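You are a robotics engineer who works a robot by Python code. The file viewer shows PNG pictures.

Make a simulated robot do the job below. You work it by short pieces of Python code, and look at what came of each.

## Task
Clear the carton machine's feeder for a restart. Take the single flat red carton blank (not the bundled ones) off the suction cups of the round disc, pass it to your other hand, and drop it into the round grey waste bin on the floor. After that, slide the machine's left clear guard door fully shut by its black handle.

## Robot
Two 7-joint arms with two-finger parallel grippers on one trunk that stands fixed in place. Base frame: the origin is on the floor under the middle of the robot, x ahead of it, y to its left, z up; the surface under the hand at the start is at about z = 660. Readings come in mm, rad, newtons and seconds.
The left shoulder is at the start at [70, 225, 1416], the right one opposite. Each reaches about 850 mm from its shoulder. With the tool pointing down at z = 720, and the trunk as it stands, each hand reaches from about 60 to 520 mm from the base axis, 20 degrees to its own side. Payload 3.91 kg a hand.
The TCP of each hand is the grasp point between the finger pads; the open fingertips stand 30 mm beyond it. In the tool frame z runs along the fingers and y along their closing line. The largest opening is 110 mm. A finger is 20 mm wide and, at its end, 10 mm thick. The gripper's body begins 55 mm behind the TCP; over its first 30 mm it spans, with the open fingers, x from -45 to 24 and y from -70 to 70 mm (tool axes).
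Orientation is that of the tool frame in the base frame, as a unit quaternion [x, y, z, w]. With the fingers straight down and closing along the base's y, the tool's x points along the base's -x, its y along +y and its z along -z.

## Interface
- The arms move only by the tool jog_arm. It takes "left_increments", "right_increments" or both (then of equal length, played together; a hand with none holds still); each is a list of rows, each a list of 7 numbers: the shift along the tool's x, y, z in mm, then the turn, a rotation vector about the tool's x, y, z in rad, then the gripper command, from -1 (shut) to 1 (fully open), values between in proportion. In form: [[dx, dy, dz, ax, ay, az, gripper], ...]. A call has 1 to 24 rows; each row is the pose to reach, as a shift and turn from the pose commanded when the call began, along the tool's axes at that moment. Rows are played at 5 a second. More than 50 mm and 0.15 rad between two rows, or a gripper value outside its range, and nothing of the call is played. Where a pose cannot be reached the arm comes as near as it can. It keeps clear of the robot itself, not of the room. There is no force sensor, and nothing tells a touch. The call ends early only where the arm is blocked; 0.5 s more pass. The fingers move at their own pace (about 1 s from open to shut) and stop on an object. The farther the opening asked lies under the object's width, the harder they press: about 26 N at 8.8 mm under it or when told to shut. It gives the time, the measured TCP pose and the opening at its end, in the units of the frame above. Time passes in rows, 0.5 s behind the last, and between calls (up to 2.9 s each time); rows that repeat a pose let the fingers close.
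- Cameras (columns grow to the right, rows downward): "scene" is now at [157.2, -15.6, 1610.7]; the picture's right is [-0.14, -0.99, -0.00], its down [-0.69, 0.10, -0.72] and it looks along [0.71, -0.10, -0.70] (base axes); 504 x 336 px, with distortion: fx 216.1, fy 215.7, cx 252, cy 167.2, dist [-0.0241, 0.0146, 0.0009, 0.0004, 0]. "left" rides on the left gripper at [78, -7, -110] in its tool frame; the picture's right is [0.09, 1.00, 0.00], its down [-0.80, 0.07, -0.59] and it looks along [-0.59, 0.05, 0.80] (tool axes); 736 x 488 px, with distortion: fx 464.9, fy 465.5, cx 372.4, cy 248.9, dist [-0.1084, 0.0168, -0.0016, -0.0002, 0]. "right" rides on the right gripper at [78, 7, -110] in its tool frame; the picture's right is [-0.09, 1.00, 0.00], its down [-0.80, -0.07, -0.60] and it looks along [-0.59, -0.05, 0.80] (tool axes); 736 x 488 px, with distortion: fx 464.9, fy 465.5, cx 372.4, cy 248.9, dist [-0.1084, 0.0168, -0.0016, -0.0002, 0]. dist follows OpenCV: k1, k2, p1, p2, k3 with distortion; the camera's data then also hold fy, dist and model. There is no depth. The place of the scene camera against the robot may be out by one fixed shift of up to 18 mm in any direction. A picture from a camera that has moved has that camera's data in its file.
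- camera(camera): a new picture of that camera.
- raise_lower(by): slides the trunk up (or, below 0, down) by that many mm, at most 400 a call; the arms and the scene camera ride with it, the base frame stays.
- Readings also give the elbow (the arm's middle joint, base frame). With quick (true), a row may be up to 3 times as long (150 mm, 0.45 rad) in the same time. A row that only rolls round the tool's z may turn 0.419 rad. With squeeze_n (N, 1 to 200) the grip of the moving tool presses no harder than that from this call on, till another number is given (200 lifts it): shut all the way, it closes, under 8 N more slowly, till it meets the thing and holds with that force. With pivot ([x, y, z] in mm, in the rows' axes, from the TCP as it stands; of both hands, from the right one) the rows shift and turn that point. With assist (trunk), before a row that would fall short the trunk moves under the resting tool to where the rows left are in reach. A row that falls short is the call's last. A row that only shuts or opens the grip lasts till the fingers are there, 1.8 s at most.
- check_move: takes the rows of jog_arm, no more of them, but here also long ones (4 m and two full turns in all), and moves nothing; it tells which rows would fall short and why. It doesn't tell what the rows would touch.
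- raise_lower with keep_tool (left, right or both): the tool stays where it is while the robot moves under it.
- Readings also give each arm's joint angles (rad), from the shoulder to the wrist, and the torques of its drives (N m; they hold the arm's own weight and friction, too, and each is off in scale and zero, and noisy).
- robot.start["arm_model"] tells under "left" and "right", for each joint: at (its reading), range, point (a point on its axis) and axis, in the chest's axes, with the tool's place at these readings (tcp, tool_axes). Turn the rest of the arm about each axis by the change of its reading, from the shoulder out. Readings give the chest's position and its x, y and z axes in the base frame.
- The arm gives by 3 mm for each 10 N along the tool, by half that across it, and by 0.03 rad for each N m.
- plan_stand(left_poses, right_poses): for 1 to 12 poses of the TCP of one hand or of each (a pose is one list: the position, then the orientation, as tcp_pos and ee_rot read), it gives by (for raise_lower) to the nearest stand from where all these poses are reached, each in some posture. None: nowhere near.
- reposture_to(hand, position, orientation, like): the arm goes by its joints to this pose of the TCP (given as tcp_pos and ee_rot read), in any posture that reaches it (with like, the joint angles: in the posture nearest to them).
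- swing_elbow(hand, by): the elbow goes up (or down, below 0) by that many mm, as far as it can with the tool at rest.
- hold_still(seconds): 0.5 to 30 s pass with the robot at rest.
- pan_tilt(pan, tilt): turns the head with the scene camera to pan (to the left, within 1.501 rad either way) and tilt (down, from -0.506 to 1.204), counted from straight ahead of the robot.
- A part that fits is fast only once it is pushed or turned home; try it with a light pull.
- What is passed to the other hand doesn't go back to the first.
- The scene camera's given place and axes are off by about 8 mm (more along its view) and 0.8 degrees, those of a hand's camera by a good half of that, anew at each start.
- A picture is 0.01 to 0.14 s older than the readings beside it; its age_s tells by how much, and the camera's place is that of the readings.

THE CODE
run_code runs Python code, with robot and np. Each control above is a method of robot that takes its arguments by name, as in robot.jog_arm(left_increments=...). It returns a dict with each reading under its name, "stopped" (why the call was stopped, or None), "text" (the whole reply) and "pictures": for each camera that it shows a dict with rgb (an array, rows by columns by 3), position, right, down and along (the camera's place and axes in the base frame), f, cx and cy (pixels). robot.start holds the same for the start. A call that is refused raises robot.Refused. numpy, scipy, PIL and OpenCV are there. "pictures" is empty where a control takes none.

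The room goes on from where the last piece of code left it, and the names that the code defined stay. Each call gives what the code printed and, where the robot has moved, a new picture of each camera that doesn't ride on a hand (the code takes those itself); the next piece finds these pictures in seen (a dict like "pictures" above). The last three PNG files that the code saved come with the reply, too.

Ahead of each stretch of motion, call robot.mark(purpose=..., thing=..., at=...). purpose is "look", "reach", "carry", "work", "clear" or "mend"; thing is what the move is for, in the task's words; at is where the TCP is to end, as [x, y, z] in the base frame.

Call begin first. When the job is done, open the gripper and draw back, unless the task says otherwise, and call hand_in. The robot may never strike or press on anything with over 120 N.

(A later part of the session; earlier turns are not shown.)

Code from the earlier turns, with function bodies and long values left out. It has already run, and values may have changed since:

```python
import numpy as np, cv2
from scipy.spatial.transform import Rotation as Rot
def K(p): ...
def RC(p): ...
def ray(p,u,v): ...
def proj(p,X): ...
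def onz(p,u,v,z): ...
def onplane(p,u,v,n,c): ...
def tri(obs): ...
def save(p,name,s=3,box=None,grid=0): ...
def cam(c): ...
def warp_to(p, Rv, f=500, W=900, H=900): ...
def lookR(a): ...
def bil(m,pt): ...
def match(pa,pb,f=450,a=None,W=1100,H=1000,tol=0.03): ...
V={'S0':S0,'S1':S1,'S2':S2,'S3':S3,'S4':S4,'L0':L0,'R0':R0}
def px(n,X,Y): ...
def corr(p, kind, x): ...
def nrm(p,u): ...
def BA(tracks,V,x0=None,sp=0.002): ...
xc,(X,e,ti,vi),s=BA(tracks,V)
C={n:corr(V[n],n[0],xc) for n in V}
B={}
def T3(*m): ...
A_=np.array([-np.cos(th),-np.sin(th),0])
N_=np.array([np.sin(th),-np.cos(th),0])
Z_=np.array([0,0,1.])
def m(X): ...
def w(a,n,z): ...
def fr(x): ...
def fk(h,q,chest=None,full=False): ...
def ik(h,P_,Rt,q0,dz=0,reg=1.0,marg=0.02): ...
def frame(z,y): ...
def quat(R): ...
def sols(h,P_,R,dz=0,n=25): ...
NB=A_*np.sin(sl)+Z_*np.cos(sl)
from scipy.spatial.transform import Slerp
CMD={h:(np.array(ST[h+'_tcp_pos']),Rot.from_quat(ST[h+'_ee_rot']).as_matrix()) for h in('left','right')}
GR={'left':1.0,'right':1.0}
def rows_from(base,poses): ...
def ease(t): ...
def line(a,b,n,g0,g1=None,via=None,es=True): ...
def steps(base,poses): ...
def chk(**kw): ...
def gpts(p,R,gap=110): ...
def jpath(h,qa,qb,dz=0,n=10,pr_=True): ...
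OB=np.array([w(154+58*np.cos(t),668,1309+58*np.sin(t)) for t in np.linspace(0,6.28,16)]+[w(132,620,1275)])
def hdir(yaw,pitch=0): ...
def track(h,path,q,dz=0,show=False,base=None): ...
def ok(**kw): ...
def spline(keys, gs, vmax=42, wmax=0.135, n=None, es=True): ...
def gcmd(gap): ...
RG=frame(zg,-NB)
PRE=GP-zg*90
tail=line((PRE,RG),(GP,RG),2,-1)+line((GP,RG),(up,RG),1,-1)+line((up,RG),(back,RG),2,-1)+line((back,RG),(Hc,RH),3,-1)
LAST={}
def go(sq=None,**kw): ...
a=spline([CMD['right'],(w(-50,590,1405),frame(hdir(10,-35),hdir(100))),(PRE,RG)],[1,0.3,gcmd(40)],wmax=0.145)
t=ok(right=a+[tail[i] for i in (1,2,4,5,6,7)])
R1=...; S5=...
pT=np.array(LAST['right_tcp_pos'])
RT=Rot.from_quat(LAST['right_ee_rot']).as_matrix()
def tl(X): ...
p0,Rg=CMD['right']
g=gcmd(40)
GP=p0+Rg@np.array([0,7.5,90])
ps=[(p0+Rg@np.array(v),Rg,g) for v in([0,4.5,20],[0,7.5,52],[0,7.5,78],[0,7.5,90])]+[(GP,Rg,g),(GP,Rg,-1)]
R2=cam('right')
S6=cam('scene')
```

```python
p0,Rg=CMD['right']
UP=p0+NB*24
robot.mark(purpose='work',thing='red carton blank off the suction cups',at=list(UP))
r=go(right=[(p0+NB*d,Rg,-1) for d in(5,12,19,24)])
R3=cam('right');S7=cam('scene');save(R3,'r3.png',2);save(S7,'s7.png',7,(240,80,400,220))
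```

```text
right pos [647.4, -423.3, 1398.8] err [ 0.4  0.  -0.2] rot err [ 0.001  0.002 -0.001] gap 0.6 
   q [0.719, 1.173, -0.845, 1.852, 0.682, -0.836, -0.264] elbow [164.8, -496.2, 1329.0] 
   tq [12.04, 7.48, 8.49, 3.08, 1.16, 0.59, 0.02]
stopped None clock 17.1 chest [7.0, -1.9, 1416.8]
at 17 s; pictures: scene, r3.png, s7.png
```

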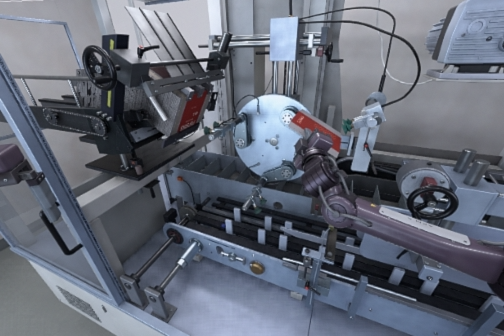

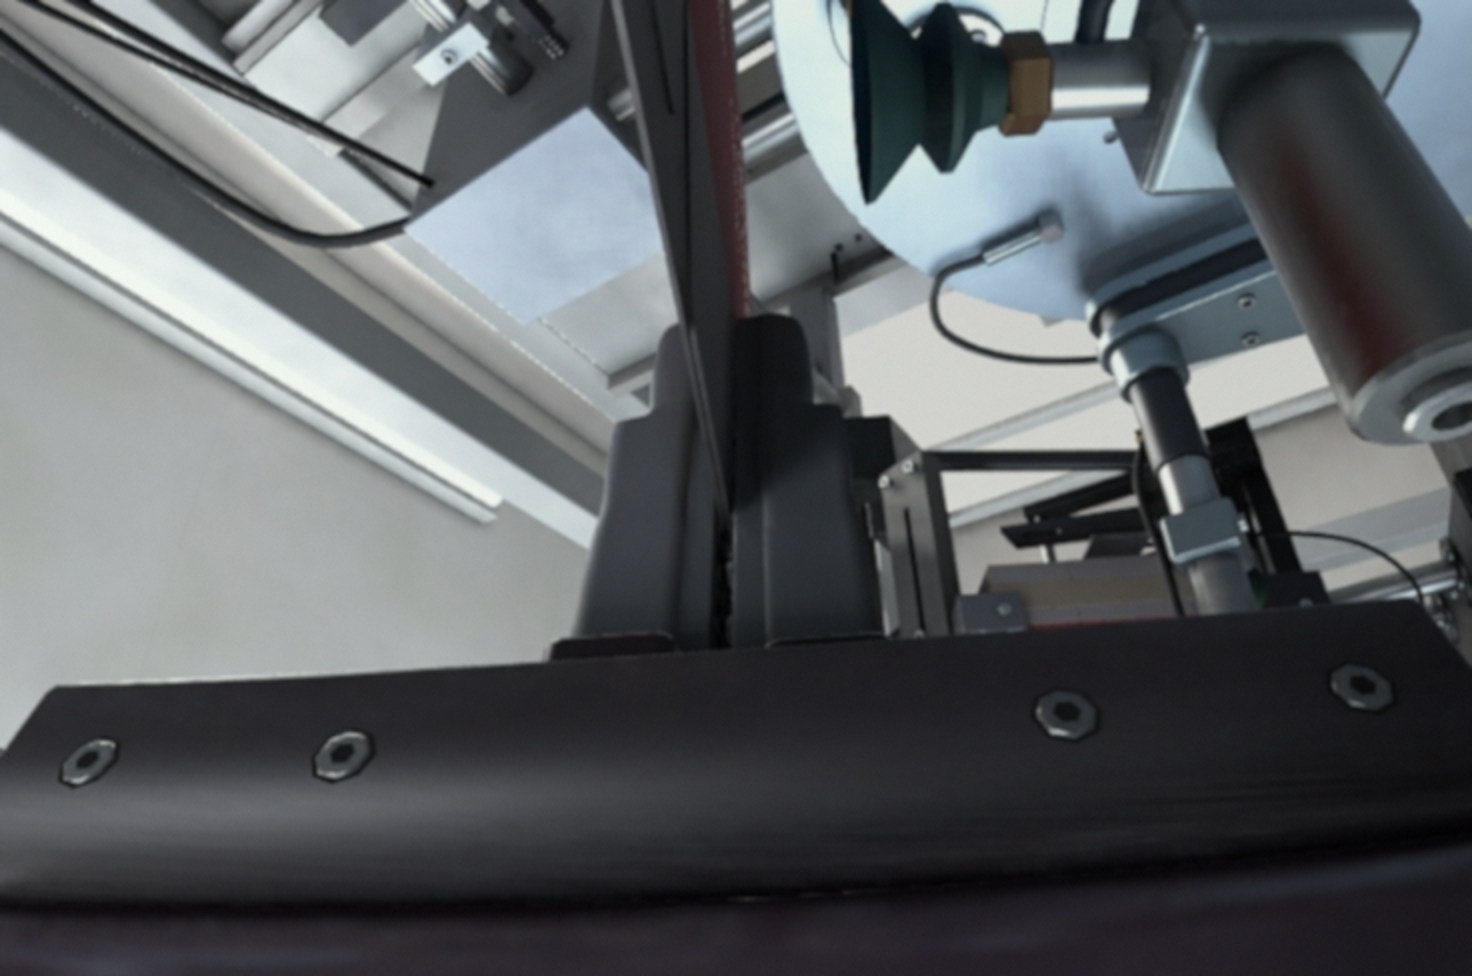

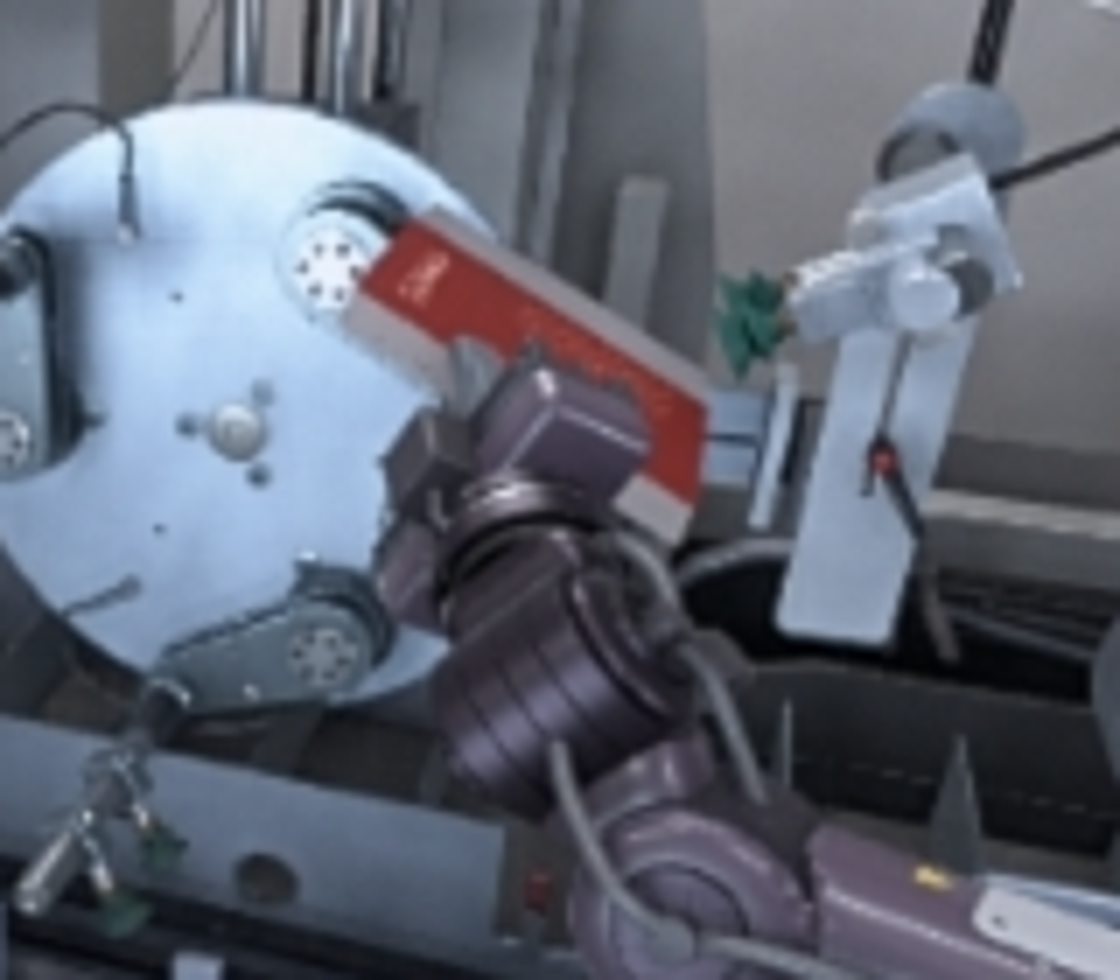

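```python
print('mag handwheel',m(T3(('S5',294,205),('S4',383,692))[0]))
pg=np.array([655.7,-416.0,1380.3]);Rg=CMD['right'][1]
nl=Rg.T@(B['NL']-pg);nr=Rg.T@(B['NR']-pg);ln=Rg.T@N_
BL=np.array([nl,nr,nr+ln*228,nl+ln*228]);BL[:,1]=0;print(BL)
BLp=np.array([BL[0]+(BL[1]-BL[0])*s+(BL[3]-BL[0])*t for s in np.linspace(0,1,9) for t in np.linspace(0,1,11)])
def seg(a,b,n=15): return np.linspace(w(*a),w(*b),n)
OBS=np.vstack([seg((-187,750,1317),(-187,1050,1317)),seg((-157,815,1372),(-157,905,1372)),seg((-495,750,1357),(-495,1050,1357)),seg((-371,743,1078),(-371,1050,1078)),seg((-59,822,1403),(-59,905,1403)),seg((-2,762,1460),(-2,905,1460)),seg((-651,708,1420),(-651,950,1420)),seg((-775,627,1186),(-775,950,1186)),OB])
RH=frame(hdir(0,20),hdir(90));Hc=np.array([450,-50,1205.])
p0=CMD['right'][0]
sl_=Slerp([0,1],Rot.from_matrix([Rg,RH]))
keys=[CMD['right'],(p0-N_*70+A_*-3,Rg),(p0-N_*160+A_*-14,sl_(0.07).as_matrix()),(p0-N_*270+A_*-50+Z_*-45,sl_(0.42).as_matrix()),(Hc,RH)]
pr_=spline(keys,[-1]*5,vmax=40,wmax=0.13);n=len(pr_);print(n,steps(CMD['right'],pr_))
ctr=Hc+RH@((BL[0]+BL[3])/2);upv=RH@(BL[0]-BL[1]);upv/=np.linalg.norm(upv);print('top mid',ctr,upv)
RL=frame(hdir(0,-80),hdir(90));LT=ctr-upv*17;LPRE=LT-RL[:,2]*80
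pl=spline([CMD['left'],((CMD['left'][0]+LPRE)/2+[0,0,22],Slerp([0,1],Rot.from_matrix([CMD['left'][1],RL]))(0.5).as_matrix()),(LPRE,RL)],[1,0.3,gcmd(40)],n=n)
for (p,R,g),(p2,R2,g2) in zip(pr_,pl):
    bp=BLp@R.T+p
    print(np.round(m(p)),'d obs',round(np.linalg.norm(bp[:,None]-OBS[None],axis=2).min()),'d left',round(np.linalg.norm(np.vstack([bp,gpts(p,R,0)])[:,None]-gpts(p2,R2,(g2+1)*55)[None],axis=2).min()),np.round(p2))
print(ok(right=pr_+[pr_[-1]],left=pl+[(LT,RL,0)]))
```

```text
mag handwheel [-672.735  541.887 1598.857]
[[-65.377   0.      8.756]
 [ 88.721   0.    -54.424]
 [174.131   0.    156.974]
 [ 20.033   0.    220.154]]
15 (np.float64(38.28315301310197), 0.12442861268264996)
top mid [ 549.798  -50.    1265.45 ] [0.04  0.    0.999]
[-163.  735. 1399.] d obs 21 d left 480 [ 540.  212. 1411.]
[-164.  697. 1399.] d obs 20 d left 431 [ 540.  191. 1409.]
[-167.  659. 1400.] d obs 19 d left 381 [ 539.  171. 1407.]
[-172.  621. 1400.] d obs 15 d left 331 [ 539.  150. 1404.]
[-179.  583. 1397.] d obs 21 d left 280 [ 539.  130. 1401.]
[-188.  548. 1388.] d obs 27 d left 229 [ 538.  110. 1397.]
[-198.  521. 1376.] d obs 23 d left 188 [ 538.   90. 1392.]
[-207.  497. 1362.] d obs 68 d left 155 [ 538.   71. 1386.]
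[-218.  474. 1344.] d obs 116 d left 133 [ 537.   51. 1379.]
[-229.  451. 1324.] d obs 165 d left 103 [ 537.   33. 1371.]
[-241.  428. 1301.] d obs 174 d left 82 [ 536.   14. 1362.]
[-253.  406. 1275.] d obs 178 d left 68 [ 536.   -4. 1353.]
[-265.  384. 1248.] d obs 199 d left 31 [ 536.  -22. 1343.]
[-278.  363. 1220.] d obs 232 d left 27 [ 535.  -40. 1333.]
[-285.  352. 1205.] d obs 253 d left 45 [ 535.  -50. 1327.]
every row is in reach
at 17 s; pictures: scene
```

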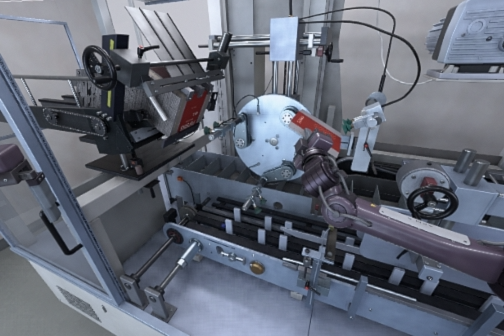

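```python
keys=[CMD['right'],(p0-N_*70+A_*-3,Rg),(p0-N_*140+A_*-8,Rg),(p0-N_*205+A_*-18,sl_(0.05).as_matrix()),(p0-N_*300+A_*-58+Z_*-65,sl_(0.45).as_matrix()),(Hc,RH)]
pr_=spline(keys,[-1]*6,vmax=40,wmax=0.13);n=len(pr_);print(n,steps(CMD['right'],pr_))
pl=spline([CMD['left'],(np.array([538,55,1395.]),Slerp([0,1],Rot.from_matrix([CMD['left'][1],RL]))(0.6).as_matrix()),(LPRE,RL)],[1,0.3,gcmd(40)],n=10)
pl=[(*CMD['left'],1)]*(n+1-10)+pl;pr_=pr_+[pr_[-1]]
dmin=[]
for (p,R,g),(p2,R2,g2) in zip(pr_,pl):
    bp=BLp@R.T+p
    dmin.append((round(np.linalg.norm(bp[:,None]-OBS[None],axis=2).min()),round(np.linalg.norm(np.vstack([bp,gpts(p,R,0)])[:,None]-gpts(p2,R2,(g2+1)*55)[None],axis=2).min())))
print(dmin,steps(CMD['left'],pl))
t=ok(right=pr_+[pr_[-1]],left=pl+[(LT,RL,0)]);print(t)
dm=np.array(dmin)
if t.startswith('every') and dm[:,0].min()>=17 and dm[:,1].min()>=38:
    robot.mark(purpose='carry',thing='red carton blank to the other hand',at=list(Hc))
    r=go(right=pr_,left=pl)
    L4=cam('left');R4=cam('right');S8=cam('scene');save(L4,'l4.png',2);save(R4,'r4.png',2);save(S8,'s8.png',3)
```

```text
16 (np.float64(39.23927027514908), 0.1275302239545612)
[(21, 489), (20, 457), (19, 425), (18, 394), (30, 362), (59, 330), (38, 302), (55, 269), (91, 230), (133, 197), (178, 172), (173, 149), (178, 111), (199, 77), (232, 54), (253, 48), (253, 45)] (np.float64(32.46884316704473), 0.020310160434580348)
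every row is in reach
right pos [451.0, -50.2, 1207.3] err [ 1.  -0.2  2.3] rot err [-0.002 -0.004 -0.004] gap 0.6 
   q [-0.124, 0.288, -0.991, 1.984, 0.998, 0.257, -0.07] elbow [46.3, -294.7, 1123.8] 
   tq [4.45, -2.0, 0.77, 9.36, -0.13, 0.85, 0.05]
left pos [533.3, -48.1, 1330.9] err [-1.9  1.9  3.7] rot err [ 0.002 -0.002 -0.   ] gap 39.8 
   q [2.316, -0.066, -2.066, 1.312, -1.196, 0.679, 2.937] elbow [293.6, 189.9, 1614.5] 
   tq [17.81, 5.17, 4.56, -4.75, 0.09, -0.19, -0.23]
stopped None clock 21.6 chest [4.9, -1.1, 1416.6]
at 22 s; pictures: scene, l4.png, r4.png, s8.png
```

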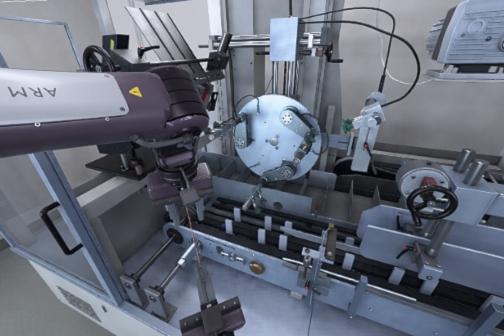

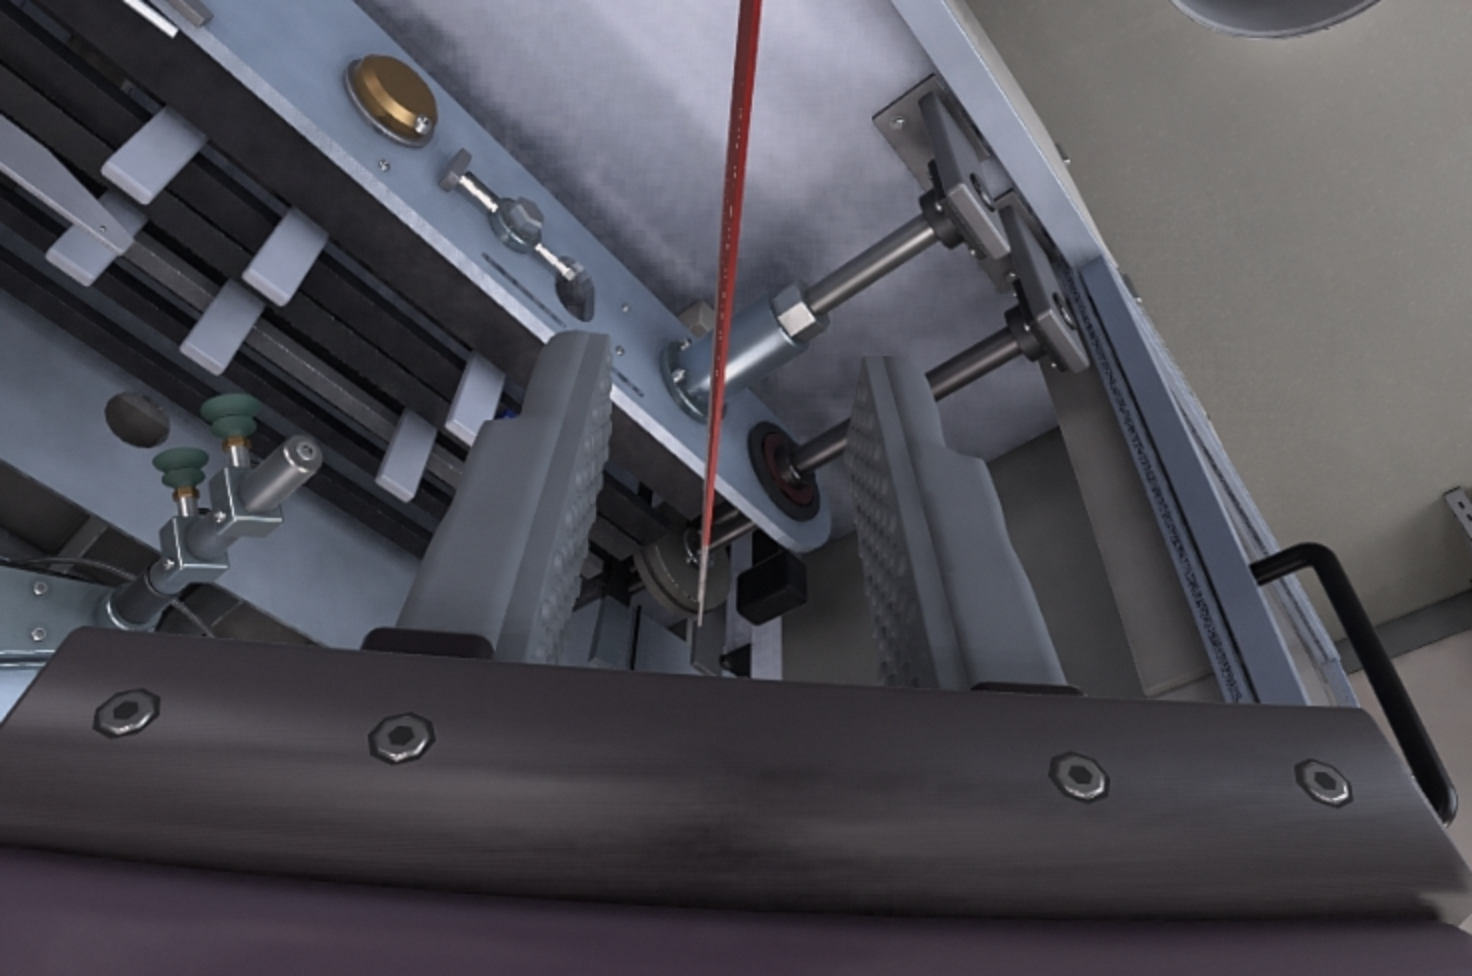

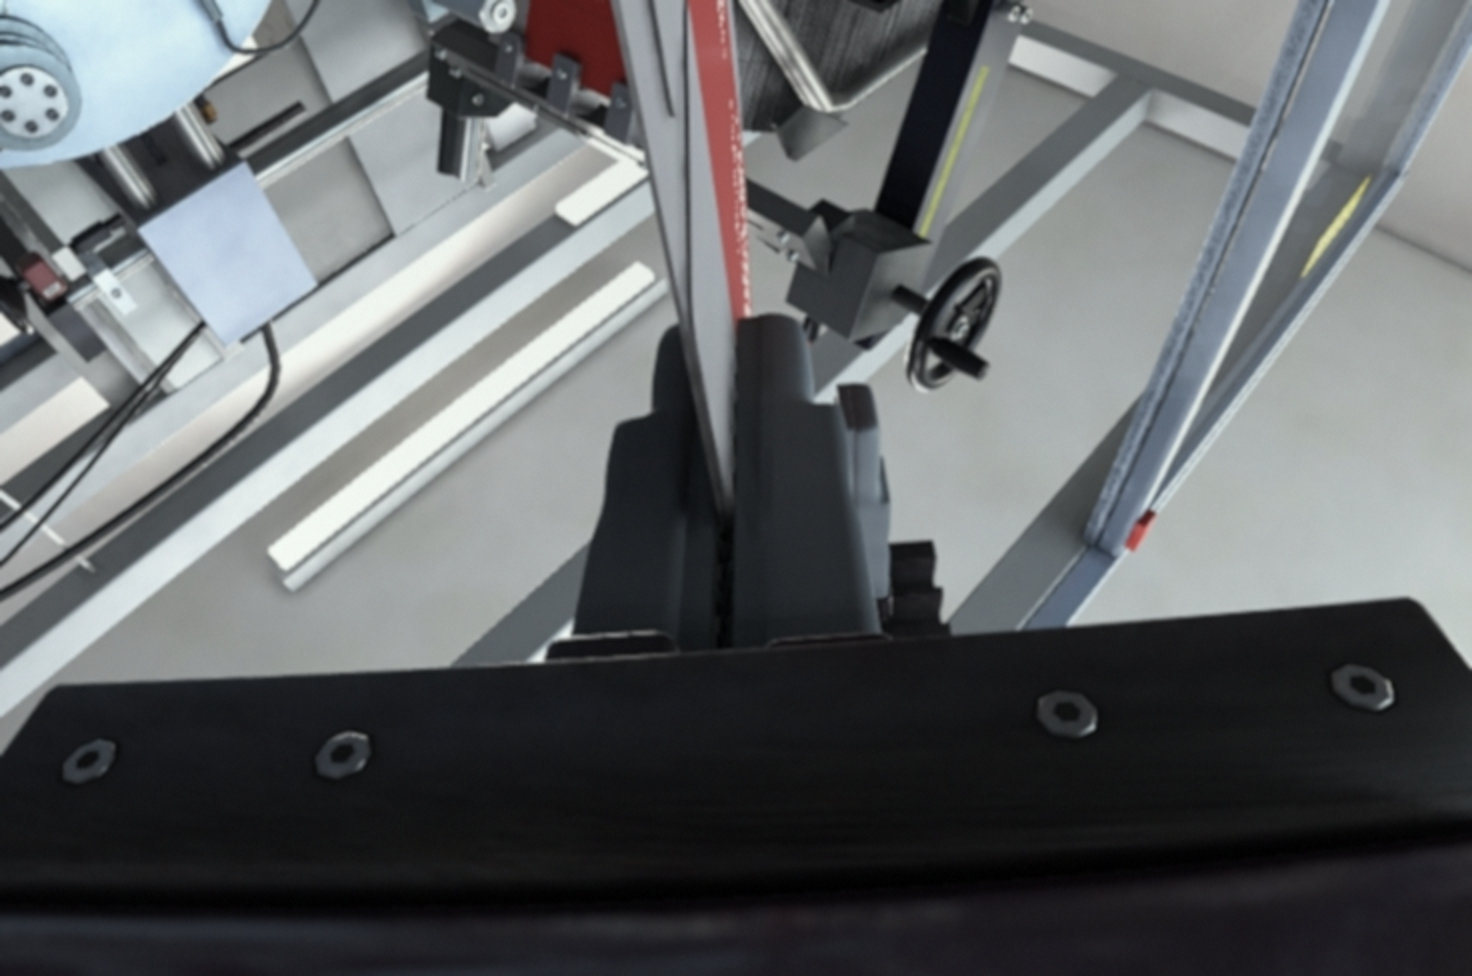

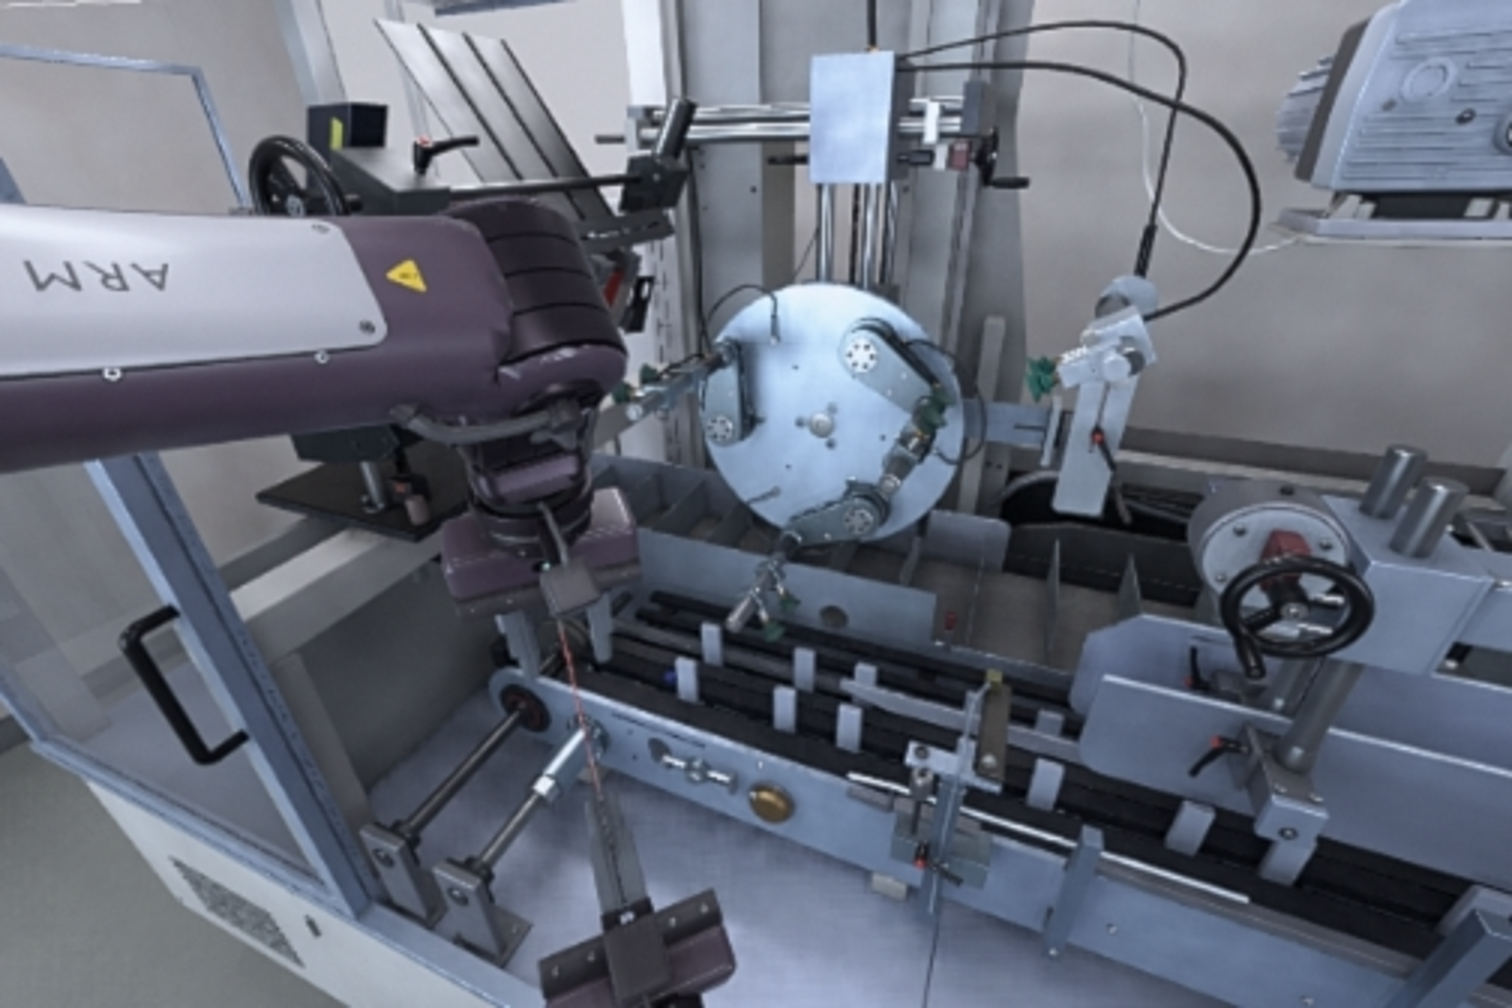

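```python
V['L4']=L4;V['S8']=S8;V['R4']=R4
for n in('L4','S8','R4'):C[n]=corr(V[n],n[0],xc)
pL=np.array(LAST['left_tcp_pos']);RLm=Rot.from_quat(LAST['left_ee_rot']).as_matrix()
pR=np.array(LAST['right_tcp_pos']);RRm=Rot.from_quat(LAST['right_ee_rot']).as_matrix()
Bw=BL@RRm.T+pR
print('corners in left tool',(Bw-pL)@RLm);print('proj',proj(C['L4'],Bw)*2, proj(C['L4'],np.linspace(Bw[0],Bw[3],5))*2)
print('fingertips',proj(C['L4'],[pL+RLm@np.array(x) for x in[[10,-21,30],[10,21,30]]])*2)
for u,v in[(752,20),(733,220),(716,420),(700,622)]:
    X=onplane(C['L4'],u/2,v/2,Z_,Bw[[0,3],2].mean());print((X-pL)@RLm)
```

```text
corners in left tool [[ 105.549   -1.723   41.36 ]
 [ 140.709   -2.133  204.152]
 [ -82.395   -1.963  251.146]
 [-117.556   -1.553   88.354]]
proj [[ 808.859 -362.877]
 [ 786.168 -398.761]
 [ 722.982  302.758]
 [ 705.309  639.98 ]] [[ 808.859 -362.877]
 [ 764.241   62.822]
 [ 736.21   335.078]
 [ 717.91   515.03 ]
 [ 705.309  639.98 ]]
fingertips [[626.913 331.722]
 [876.645 352.221]]
[56.118 -4.308 53.799]
[19.986 -4.435 60.234]
[-29.396  -4.24   69.028]
[-104.696   -3.705   82.438]
at 22 s; pictures: none, as the robot has not moved
```

```python
p0,Rl=CMD['left'];g=gcmd(40)
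LT=p0+Rl@np.array([0,-1.5,84])
robot.mark(purpose='reach',thing='red carton blank, with the other hand',at=list(LT))
ps=[(p0+Rl@np.array(v),Rl,g) for v in([0,-1,18],[0,-1.5,48],[0,-1.5,73],[0,-1.5,84])]+[(LT,Rl,g),(LT,Rl,-1)]
r=go(left=ps);print(r['right_tcp_pos'],r['right_finger_gap'])
L5=cam('left');S9=cam('scene');save(L5,'l5.png',2);save(S9,'s9.png',6,(120,170,280,336))
```

```text
left pos [548.2, -48.6, 1246.3] err [-1.6  2.9  1.8] rot err [ 0.002  0.    -0.   ] gap 0.6 
   q [2.108, -0.059, -2.049, 1.299, -1.178, 0.475, 2.939] elbow [328.6, 186.9, 1558.7] 
   tq [18.4, 4.58, 5.43, -3.75, 0.15, -0.22, -0.21]
stopped None clock 23.8 chest [4.4, -0.5, 1415.5]
[450.9, -50.0, 1207.4] 0.6
at 24 s; pictures: scene, l5.png, s9.png
```

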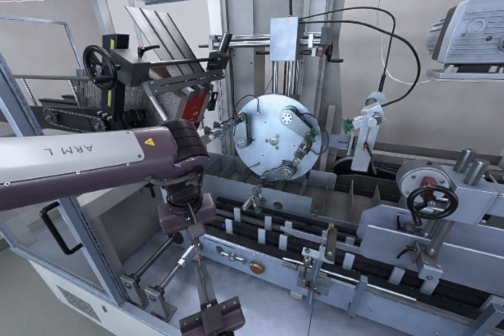

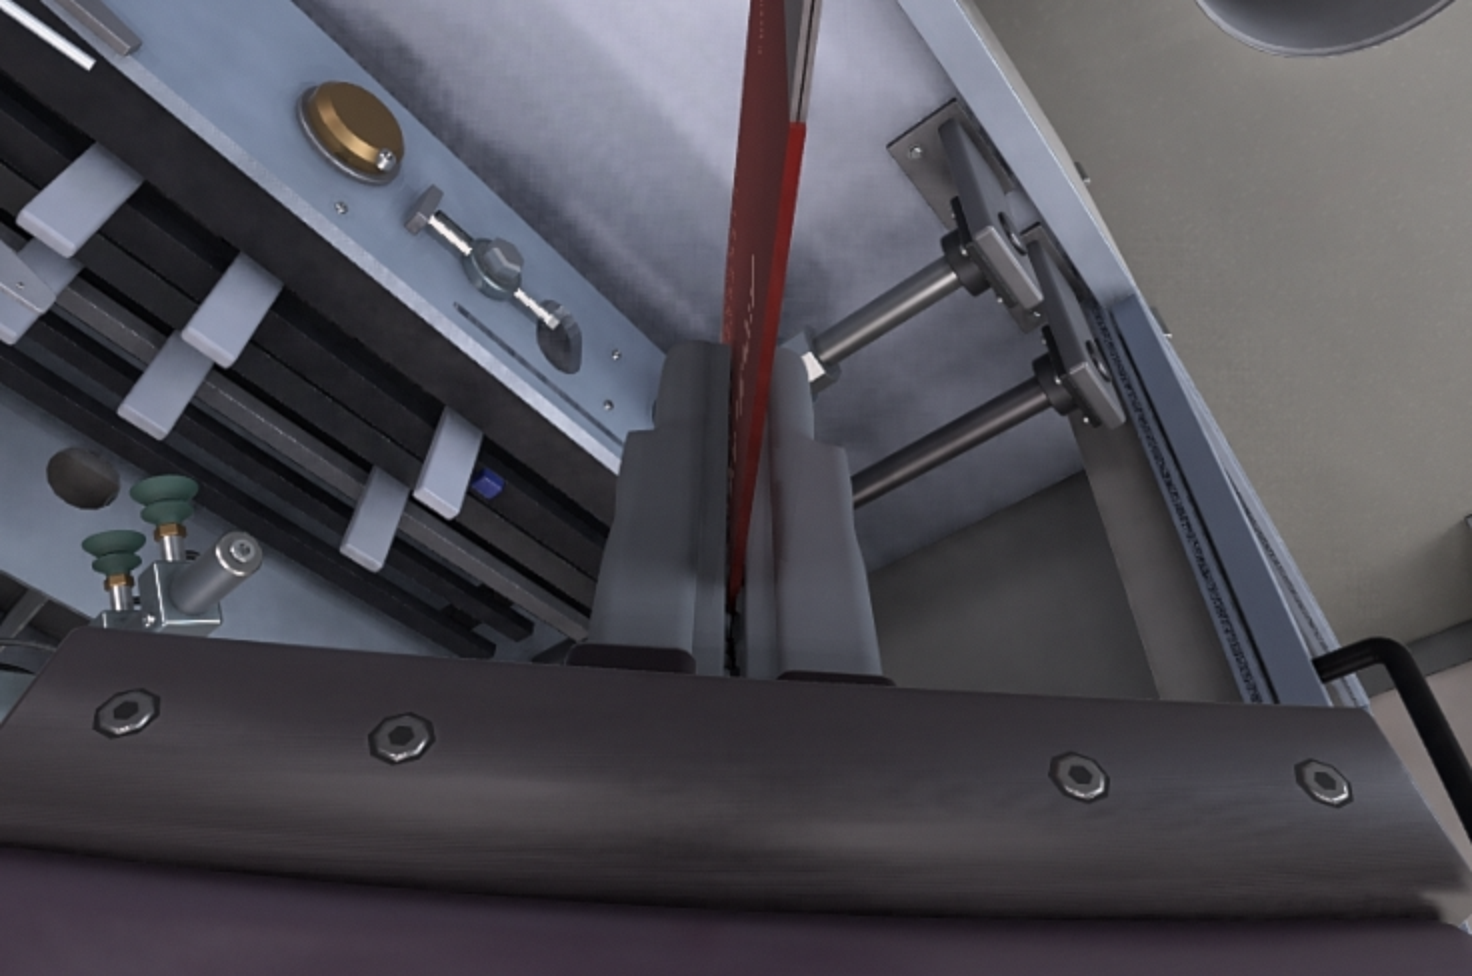

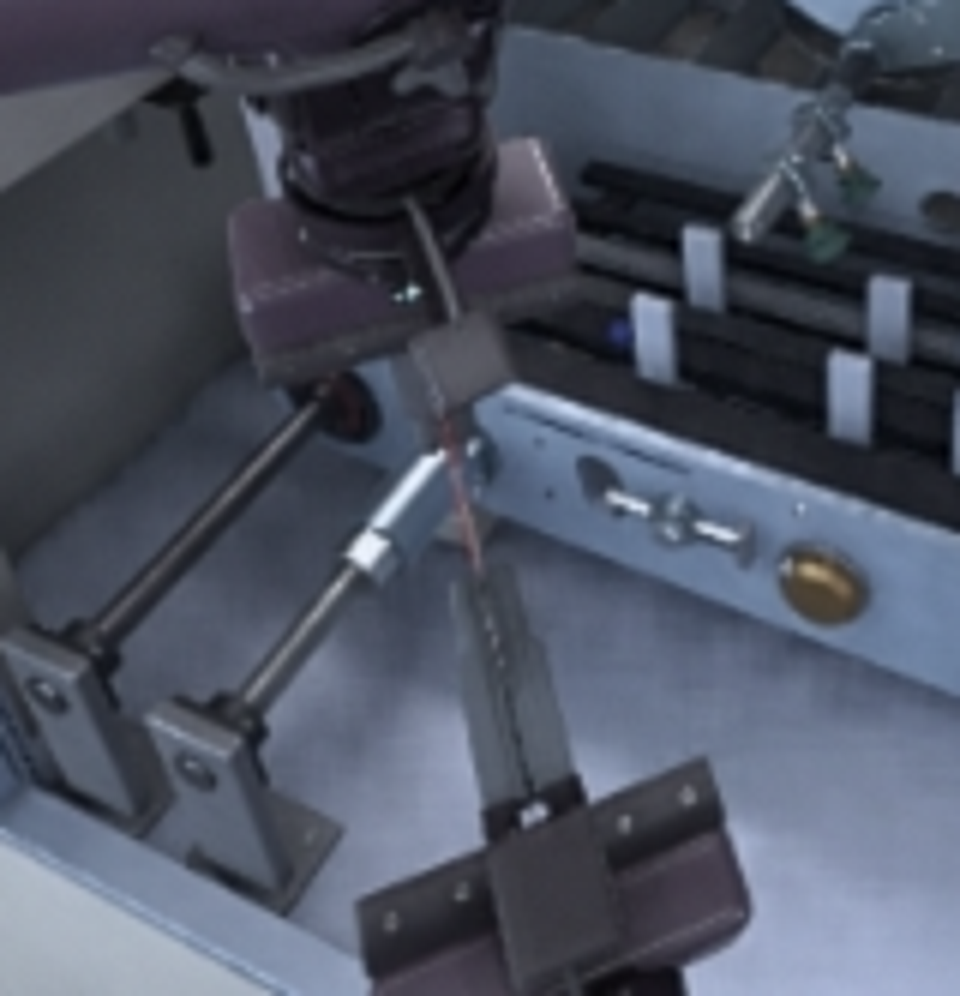

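```python
pr0,Rr0=CMD['right'];pl0,Rl0=CMD['left']
bk=pr0-Rr0[:,2]*58
for PK,yaw,pit in [([320,-30,1010],50,-25),([330,-60,1000],45,-30),([330,-10,1040],50,-15)]:
    RP=frame(hdir(yaw,pit),hdir(yaw+90));PK=np.array(PK,float)
    rp=[(pr0,Rr0,0),(bk,Rr0,0)]+spline([(bk,Rr0),(PK,RP)],[0,0],n=6)
    q,e=track('right',rp,np.array(LAST['right_joint angles']))
    pts=fk('right',q,[9.8,-2,1415.4],True)[2]
    print(PK,ok(right=rp),np.round(q,2),'n of arm',np.round([m(x)[1] for x in pts]),'grip n',np.round(max(m(x)[1] for x in gpts(PK,RP))))
for z in(880,850,830,810):
    for Rb in (Rl0,frame(hdir(25,-78),hdir(115))):
        T_=np.array([528,448,z],float)
        print(z,ok(left=spline([CMD['left'],(T_,Rb)],[-1,-1],n=12)))
```

```text
[ 320.  -30. 1010.] every row is in reach [-0.11  0.94 -1.07  2.12  0.22 -0.18  0.4 ] n of arm [163. 213. 261. 370. 278. 266. 261.] grip n 322.0
[ 330.  -60. 1000.] every row is in reach [-0.15  0.98 -1.01  2.14  0.23 -0.27  0.45] n of arm [163. 213. 261. 372. 288. 279. 279.] grip n 345.0
[ 330.  -10. 1040.] every row is in reach [-0.1   0.9  -1.1   2.11  0.3  -0.04  0.37] n of arm [163. 213. 259. 365. 267. 260. 255.] grip n 314.0
880 every row is in reach
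880 every row is in reach
850 every row is in reach
850 every row is in reach
830 every row is in reach
830 every row is in reach
810 every row is in reach
810 every row is in reach
at 24 s; pictures: scene
```

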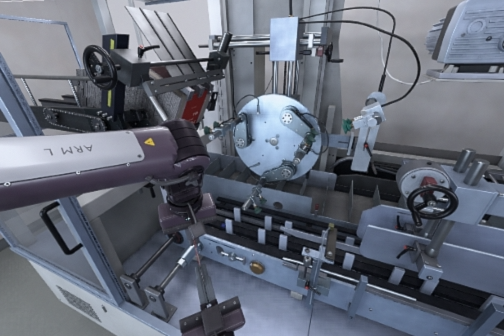

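```python
D=220
PK=np.array([320,-10,970.]);RP=frame(hdir(50,-32),hdir(140))
rp=[(pr0,Rr0,0),(bk,Rr0,0)]+spline([(bk,Rr0),(PK,RP)],[0,0],n=6)
q,e=track('right',rp,np.array(LAST['right_joint angles']));pts=fk('right',q,[9.8,-2,1415.4],True)[2]
print(np.round(q,2),np.round([m(x) for x in pts]),np.round(max(m(x)[1] for x in gpts(PK,RP))))
TB=np.array([532,450,830.]);Rb=frame(hdir(15,-79),hdir(105))
def HR(yaw,p=0): return frame(hdir(yaw,p),hdir(yaw+90))
for hz,pit,y0,y1 in [(1150,0,-10,-80),(1150,-20,-10,-80),(1150,-20,-15,-70),(1120,-30,-15,-65),(1150,0,-15,-65)]:
    Hd=w(-830,343,hz+D)
    lp=[(pl0,Rl0,-1)]*2+spline([CMD['left'],(TB,Rb)],[-1,-1],n=6)
    lp+=spline([(TB,Rb),(Hd-90*hdir(y0,pit),HR(y0,pit))],[0,0],n=6)+[(Hd,HR(y0,pit),0)]
    for t in np.linspace(0,1,10)[1:]: lp.append((Hd+A_*870*t,HR(y0+(y1-y0)*t,pit),0))
    print(hz,pit,y0,y1,ok(left=lp,right=rp+[rp[-1]]*(len(lp)-len(rp))))
    q,e=track('left',lp,np.array(LAST['left_joint angles']));print('   ',np.round(q,2),round(e),np.round(fk('left',q,[9.8,-2,1415.4],True)[2][3:6]).tolist())
```

```text
[-0.09  0.82 -1.08  2.03  0.15 -0.31  0.37] [[  56.  163. 1416.]
 [ 105.  213. 1416.]
 [ 155.  256. 1354.]
 [ 257.  353. 1197.]
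 [   7.  265. 1091.]
 [ -64.  251. 1071.]
 [-110.  246. 1042.]] 307.0
1150 0 -10 -80 left hand would fall short: row 24 (row 24: the arm would meet the robot's body; short by 16.0 mm and 0.017 rad; the last pose is in reach with the tr
    [ 1.85 -0.03 -1.9   2.22  0.41 -0.81  1.6 ] 0 [[365.0, 197.0, 1491.0], [229.0, -24.0, 1372.0], [185.0, -85.0, 1370.0]]
1150 -20 -10 -80 left hand would fall short: row 24 (row 24: the arm would meet the robot's body; short by 12.0 mm and 0.017 rad; the last pose is in reach with the tr
    [ 2.31 -0.04 -1.7   2.19 -0.28 -0.53  2.5 ] 0 [[297.0, 193.0, 1616.0], [200.0, -42.0, 1486.0], [187.0, -96.0, 1435.0]]
1150 -20 -15 -70 left hand would fall short: row 24 (row 24: the arm would meet the robot's body; short by 67.0 mm and 0.07 rad; the last pose is in reach with the tru
    [ 2.39 -0.15 -1.58  2.18 -0.6  -0.63  2.85] 0 [[275.0, 161.0, 1630.0], [154.0, -60.0, 1495.0], [157.0, -104.0, 1435.0]]
1120 -30 -15 -65 left hand would fall short: row 24 (row 24: the arm would meet the robot's body; short by 97.0 mm and 0.105 rad; the last pose is in reach with the tr
    [ 2.37 -0.24 -1.52  2.11 -0.82 -0.48  2.98] 0 [[275.0, 134.0, 1621.0], [136.0, -84.0, 1498.0], [148.0, -123.0, 1435.0]]
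1150 0 -15 -65 left hand would fall short: row 24 (row 24: the arm would meet the robot's body; short by 99.0 mm and 0.105 rad; the last pose is in reach with the tr
    [ 1.71 -0.16 -1.86  2.21  0.51 -1.2   1.38] 0 [[366.0, 157.0, 1452.0], [188.0, -46.0, 1357.0], [137.0, -100.0, 1370.0]]
at 24 s; pictures: scene
```

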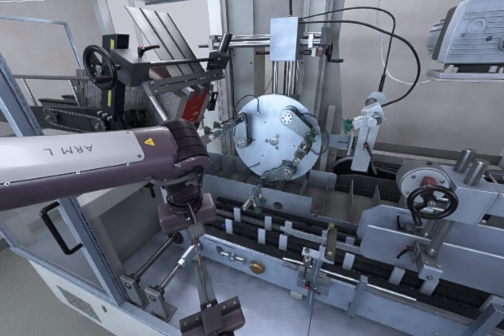

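```python
for D in (60,130,220):
  for hz,pit,y0,y1 in [(1190,0,-10,-75),(1190,0,-10,-85),(1120,0,-10,-75),(1120,0,-10,-85)]:
    Hd=w(-830,340,hz+D)
    lp=[(pl0,Rl0,-1)]*2+spline([CMD['left'],(TB,Rb)],[-1,-1],n=6)
    lp+=spline([(TB,Rb),(Hd-90*hdir(y0,pit),HR(y0,pit))],[0,0],n=5)+[(Hd,HR(y0,pit),0)]
    for s_ in [120,240,360,480,600,700,770,810,840,870]: lp.append((Hd+A_*s_,HR(y0+(y1-y0)*min(1,s_/800),pit),0))
    print(D,hz,pit,y0,y1,ok(left=lp,right=rp+[rp[-1]]*(len(lp)-len(rp)))[:125])
```

```text
60 1190 0 -10 -75 left hand would fall short: row 23, 24 (row 23: the arm would meet the robot's body; short by 10.0 mm and 0.0 rad; the last p
60 1190 0 -10 -85 every row is in reach
60 1120 0 -10 -75 left hand would fall short: row 22, 23, 24 (row 22: the arm would meet the other arm; short by 39.0 mm and 0.035 rad; the las
60 1120 0 -10 -85 left hand would fall short: row 22, 23, 24 (row 22: the arm would meet the other arm; short by 27.0 mm and 0.035 rad; the las
130 1190 0 -10 -75 left hand would fall short: row 23, 24 (row 23: the arm would meet the robot's body; short by 6.0 mm and 0.0 rad; the last po
130 1190 0 -10 -85 every row is in reach
130 1120 0 -10 -75 left hand would fall short: row 23, 24 (row 23: the arm would meet the robot's body; short by 10.0 mm and 0.0 rad; the last p
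130 1120 0 -10 -85 every row is in reach
220 1190 0 -10 -75 left hand would fall short: row 23, 24 (row 23: the arm would meet the robot's body; short by 8.0 mm and 0.0 rad; the last po
220 1190 0 -10 -85 every row is in reach
220 1120 0 -10 -75 left hand would fall short: row 23, 24 (row 23: the arm would meet the robot's body; short by 6.0 mm and 0.0 rad; the last po
220 1120 0 -10 -85 every row is in reach
at 24 s; pictures: scene
```

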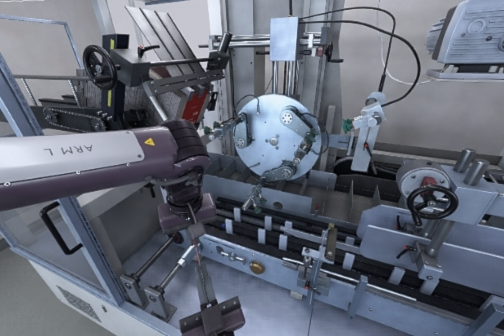

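```python
g=gcmd(50)
rp=[(pr0,Rr0,g)]+spline([(pr0,Rr0),(pr0-Rr0[:,2]*30,Rr0),(bk+np.array([0,0,-3]),Rr0),(np.array([358,-38,1085.]),frame(hdir(22,-3),hdir(112))),(PK,RP)],[g]*5,wmax=0.135)
print(len(rp),steps(CMD['right'],rp))
Bw=BLp@Rr0.T+pr0
print([round(np.linalg.norm(gpts(p,R,50)[:,None]-Bw[None],axis=2).min()) for p,R,_ in rp],[round((p+R[:,2]*30)[0]) for p,R,_ in rp],[round(p[1]) for p,R,_ in rp])
t=ok(right=rp);print(t)
if t.startswith('every'):
    robot.mark(purpose='clear',thing='red carton blank, handed over',at=list(PK))
    r=go(right=rp);print(r['left_tcp_pos'],r['left_finger_gap'])
    L6=cam('left');save(L6,'l6.png',2)
```

```text
14 (np.float64(38.255695084365186), 0.12311049989739371)
[36, 35, 37, 46, 46, 41, 35, 39, 54, 76, 91, 90, 94, 99] [478, 458, 424, 397, 389, 387, 387, 385, 382, 376, 367, 356, 343, 336] [-50, -50, -50, -49, -46, -44, -41, -37, -34, -29, -24, -18, -13, -10]
every row is in reach
right pos [319.9, -9.5, 971.2] err [-0.1  0.5  1.2] rot err [ 0.005 -0.004 -0.002] gap 49.7 
   q [-0.082, 0.822, -1.103, 2.037, 0.183, -0.311, 0.361] elbow [61.7, -430.8, 1197.8] 
   tq [2.86, 2.48, 2.54, 9.24, 0.63, 0.64, -0.04]
stopped None clock 27.9 chest [4.6, -1.6, 1416.8]
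[547.7, -49.1, 1246.5] 0.5
at 28 s; pictures: scene, l6.png
```

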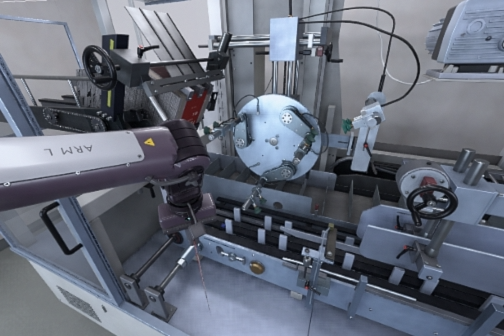

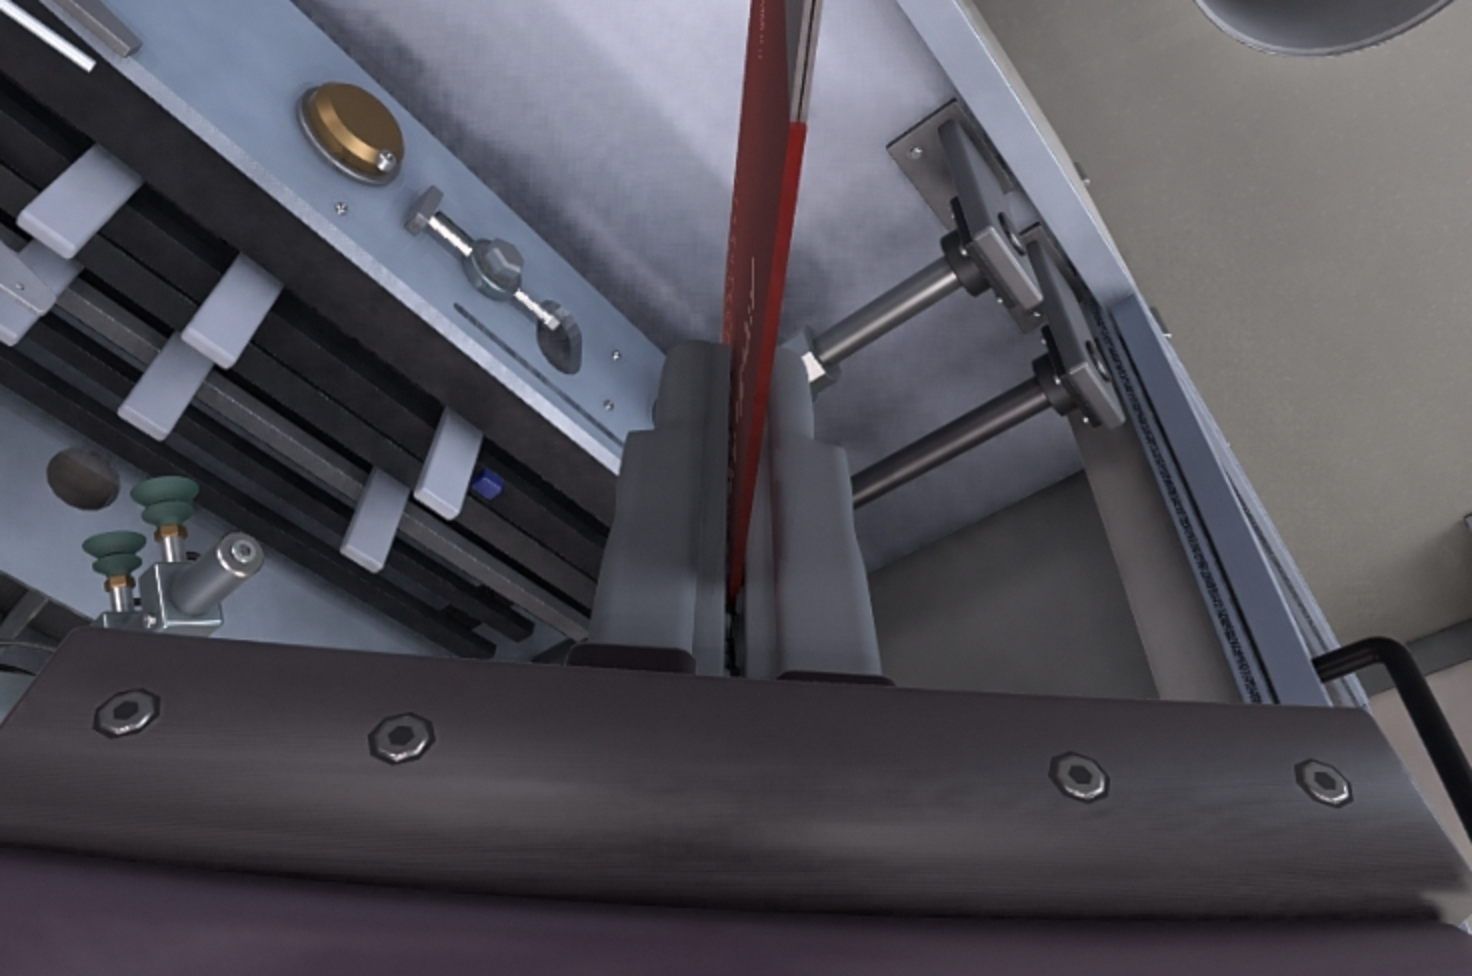

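```python
lp=spline([CMD['left'],(np.array([545,250,1100.]),frame(hdir(7,-80),hdir(97))),(TB,Rb)],[-1]*3,vmax=46)
t=ok(left=lp);print(len(lp),t)
if t.startswith('every'):
    robot.mark(purpose='carry',thing='red carton blank to the waste bin',at=[532,450,610])
    r=go(left=lp)
    robot.mark(purpose='look',thing='stop of the guard door on the top rail',at=list(TB))
    robot.pan_tilt(pan=-0.75,tilt=-0.48);S10=cam('scene')
    robot.mark(purpose='look',thing='waste bin',at=list(TB))
    robot.pan_tilt(pan=0.42,tilt=0.80);S11=cam('scene')
    L7=cam('left');save(L7,'l7.png',2);save(S10,'s10.png',3);save(S11,'s11.png',3)
```

```text
16 every row is in reach
left pos [528.2, 449.7, 830.6] err [-3.8 -0.3  0.6] rot err [ 0.006 -0.003  0.003] gap 0.5 
   q [1.103, 0.719, -2.108, 0.801, -0.515, 0.15, 2.171] elbow [280.2, 408.3, 1300.7] 
   tq [17.8, 5.14, 3.47, -1.27, 0.31, -0.18, -0.24]
stopped None clock 32.1 chest [4.0, 0.5, 1415.1]
at 36 s; pictures: scene, l7.png, s10.png, s11.png
```

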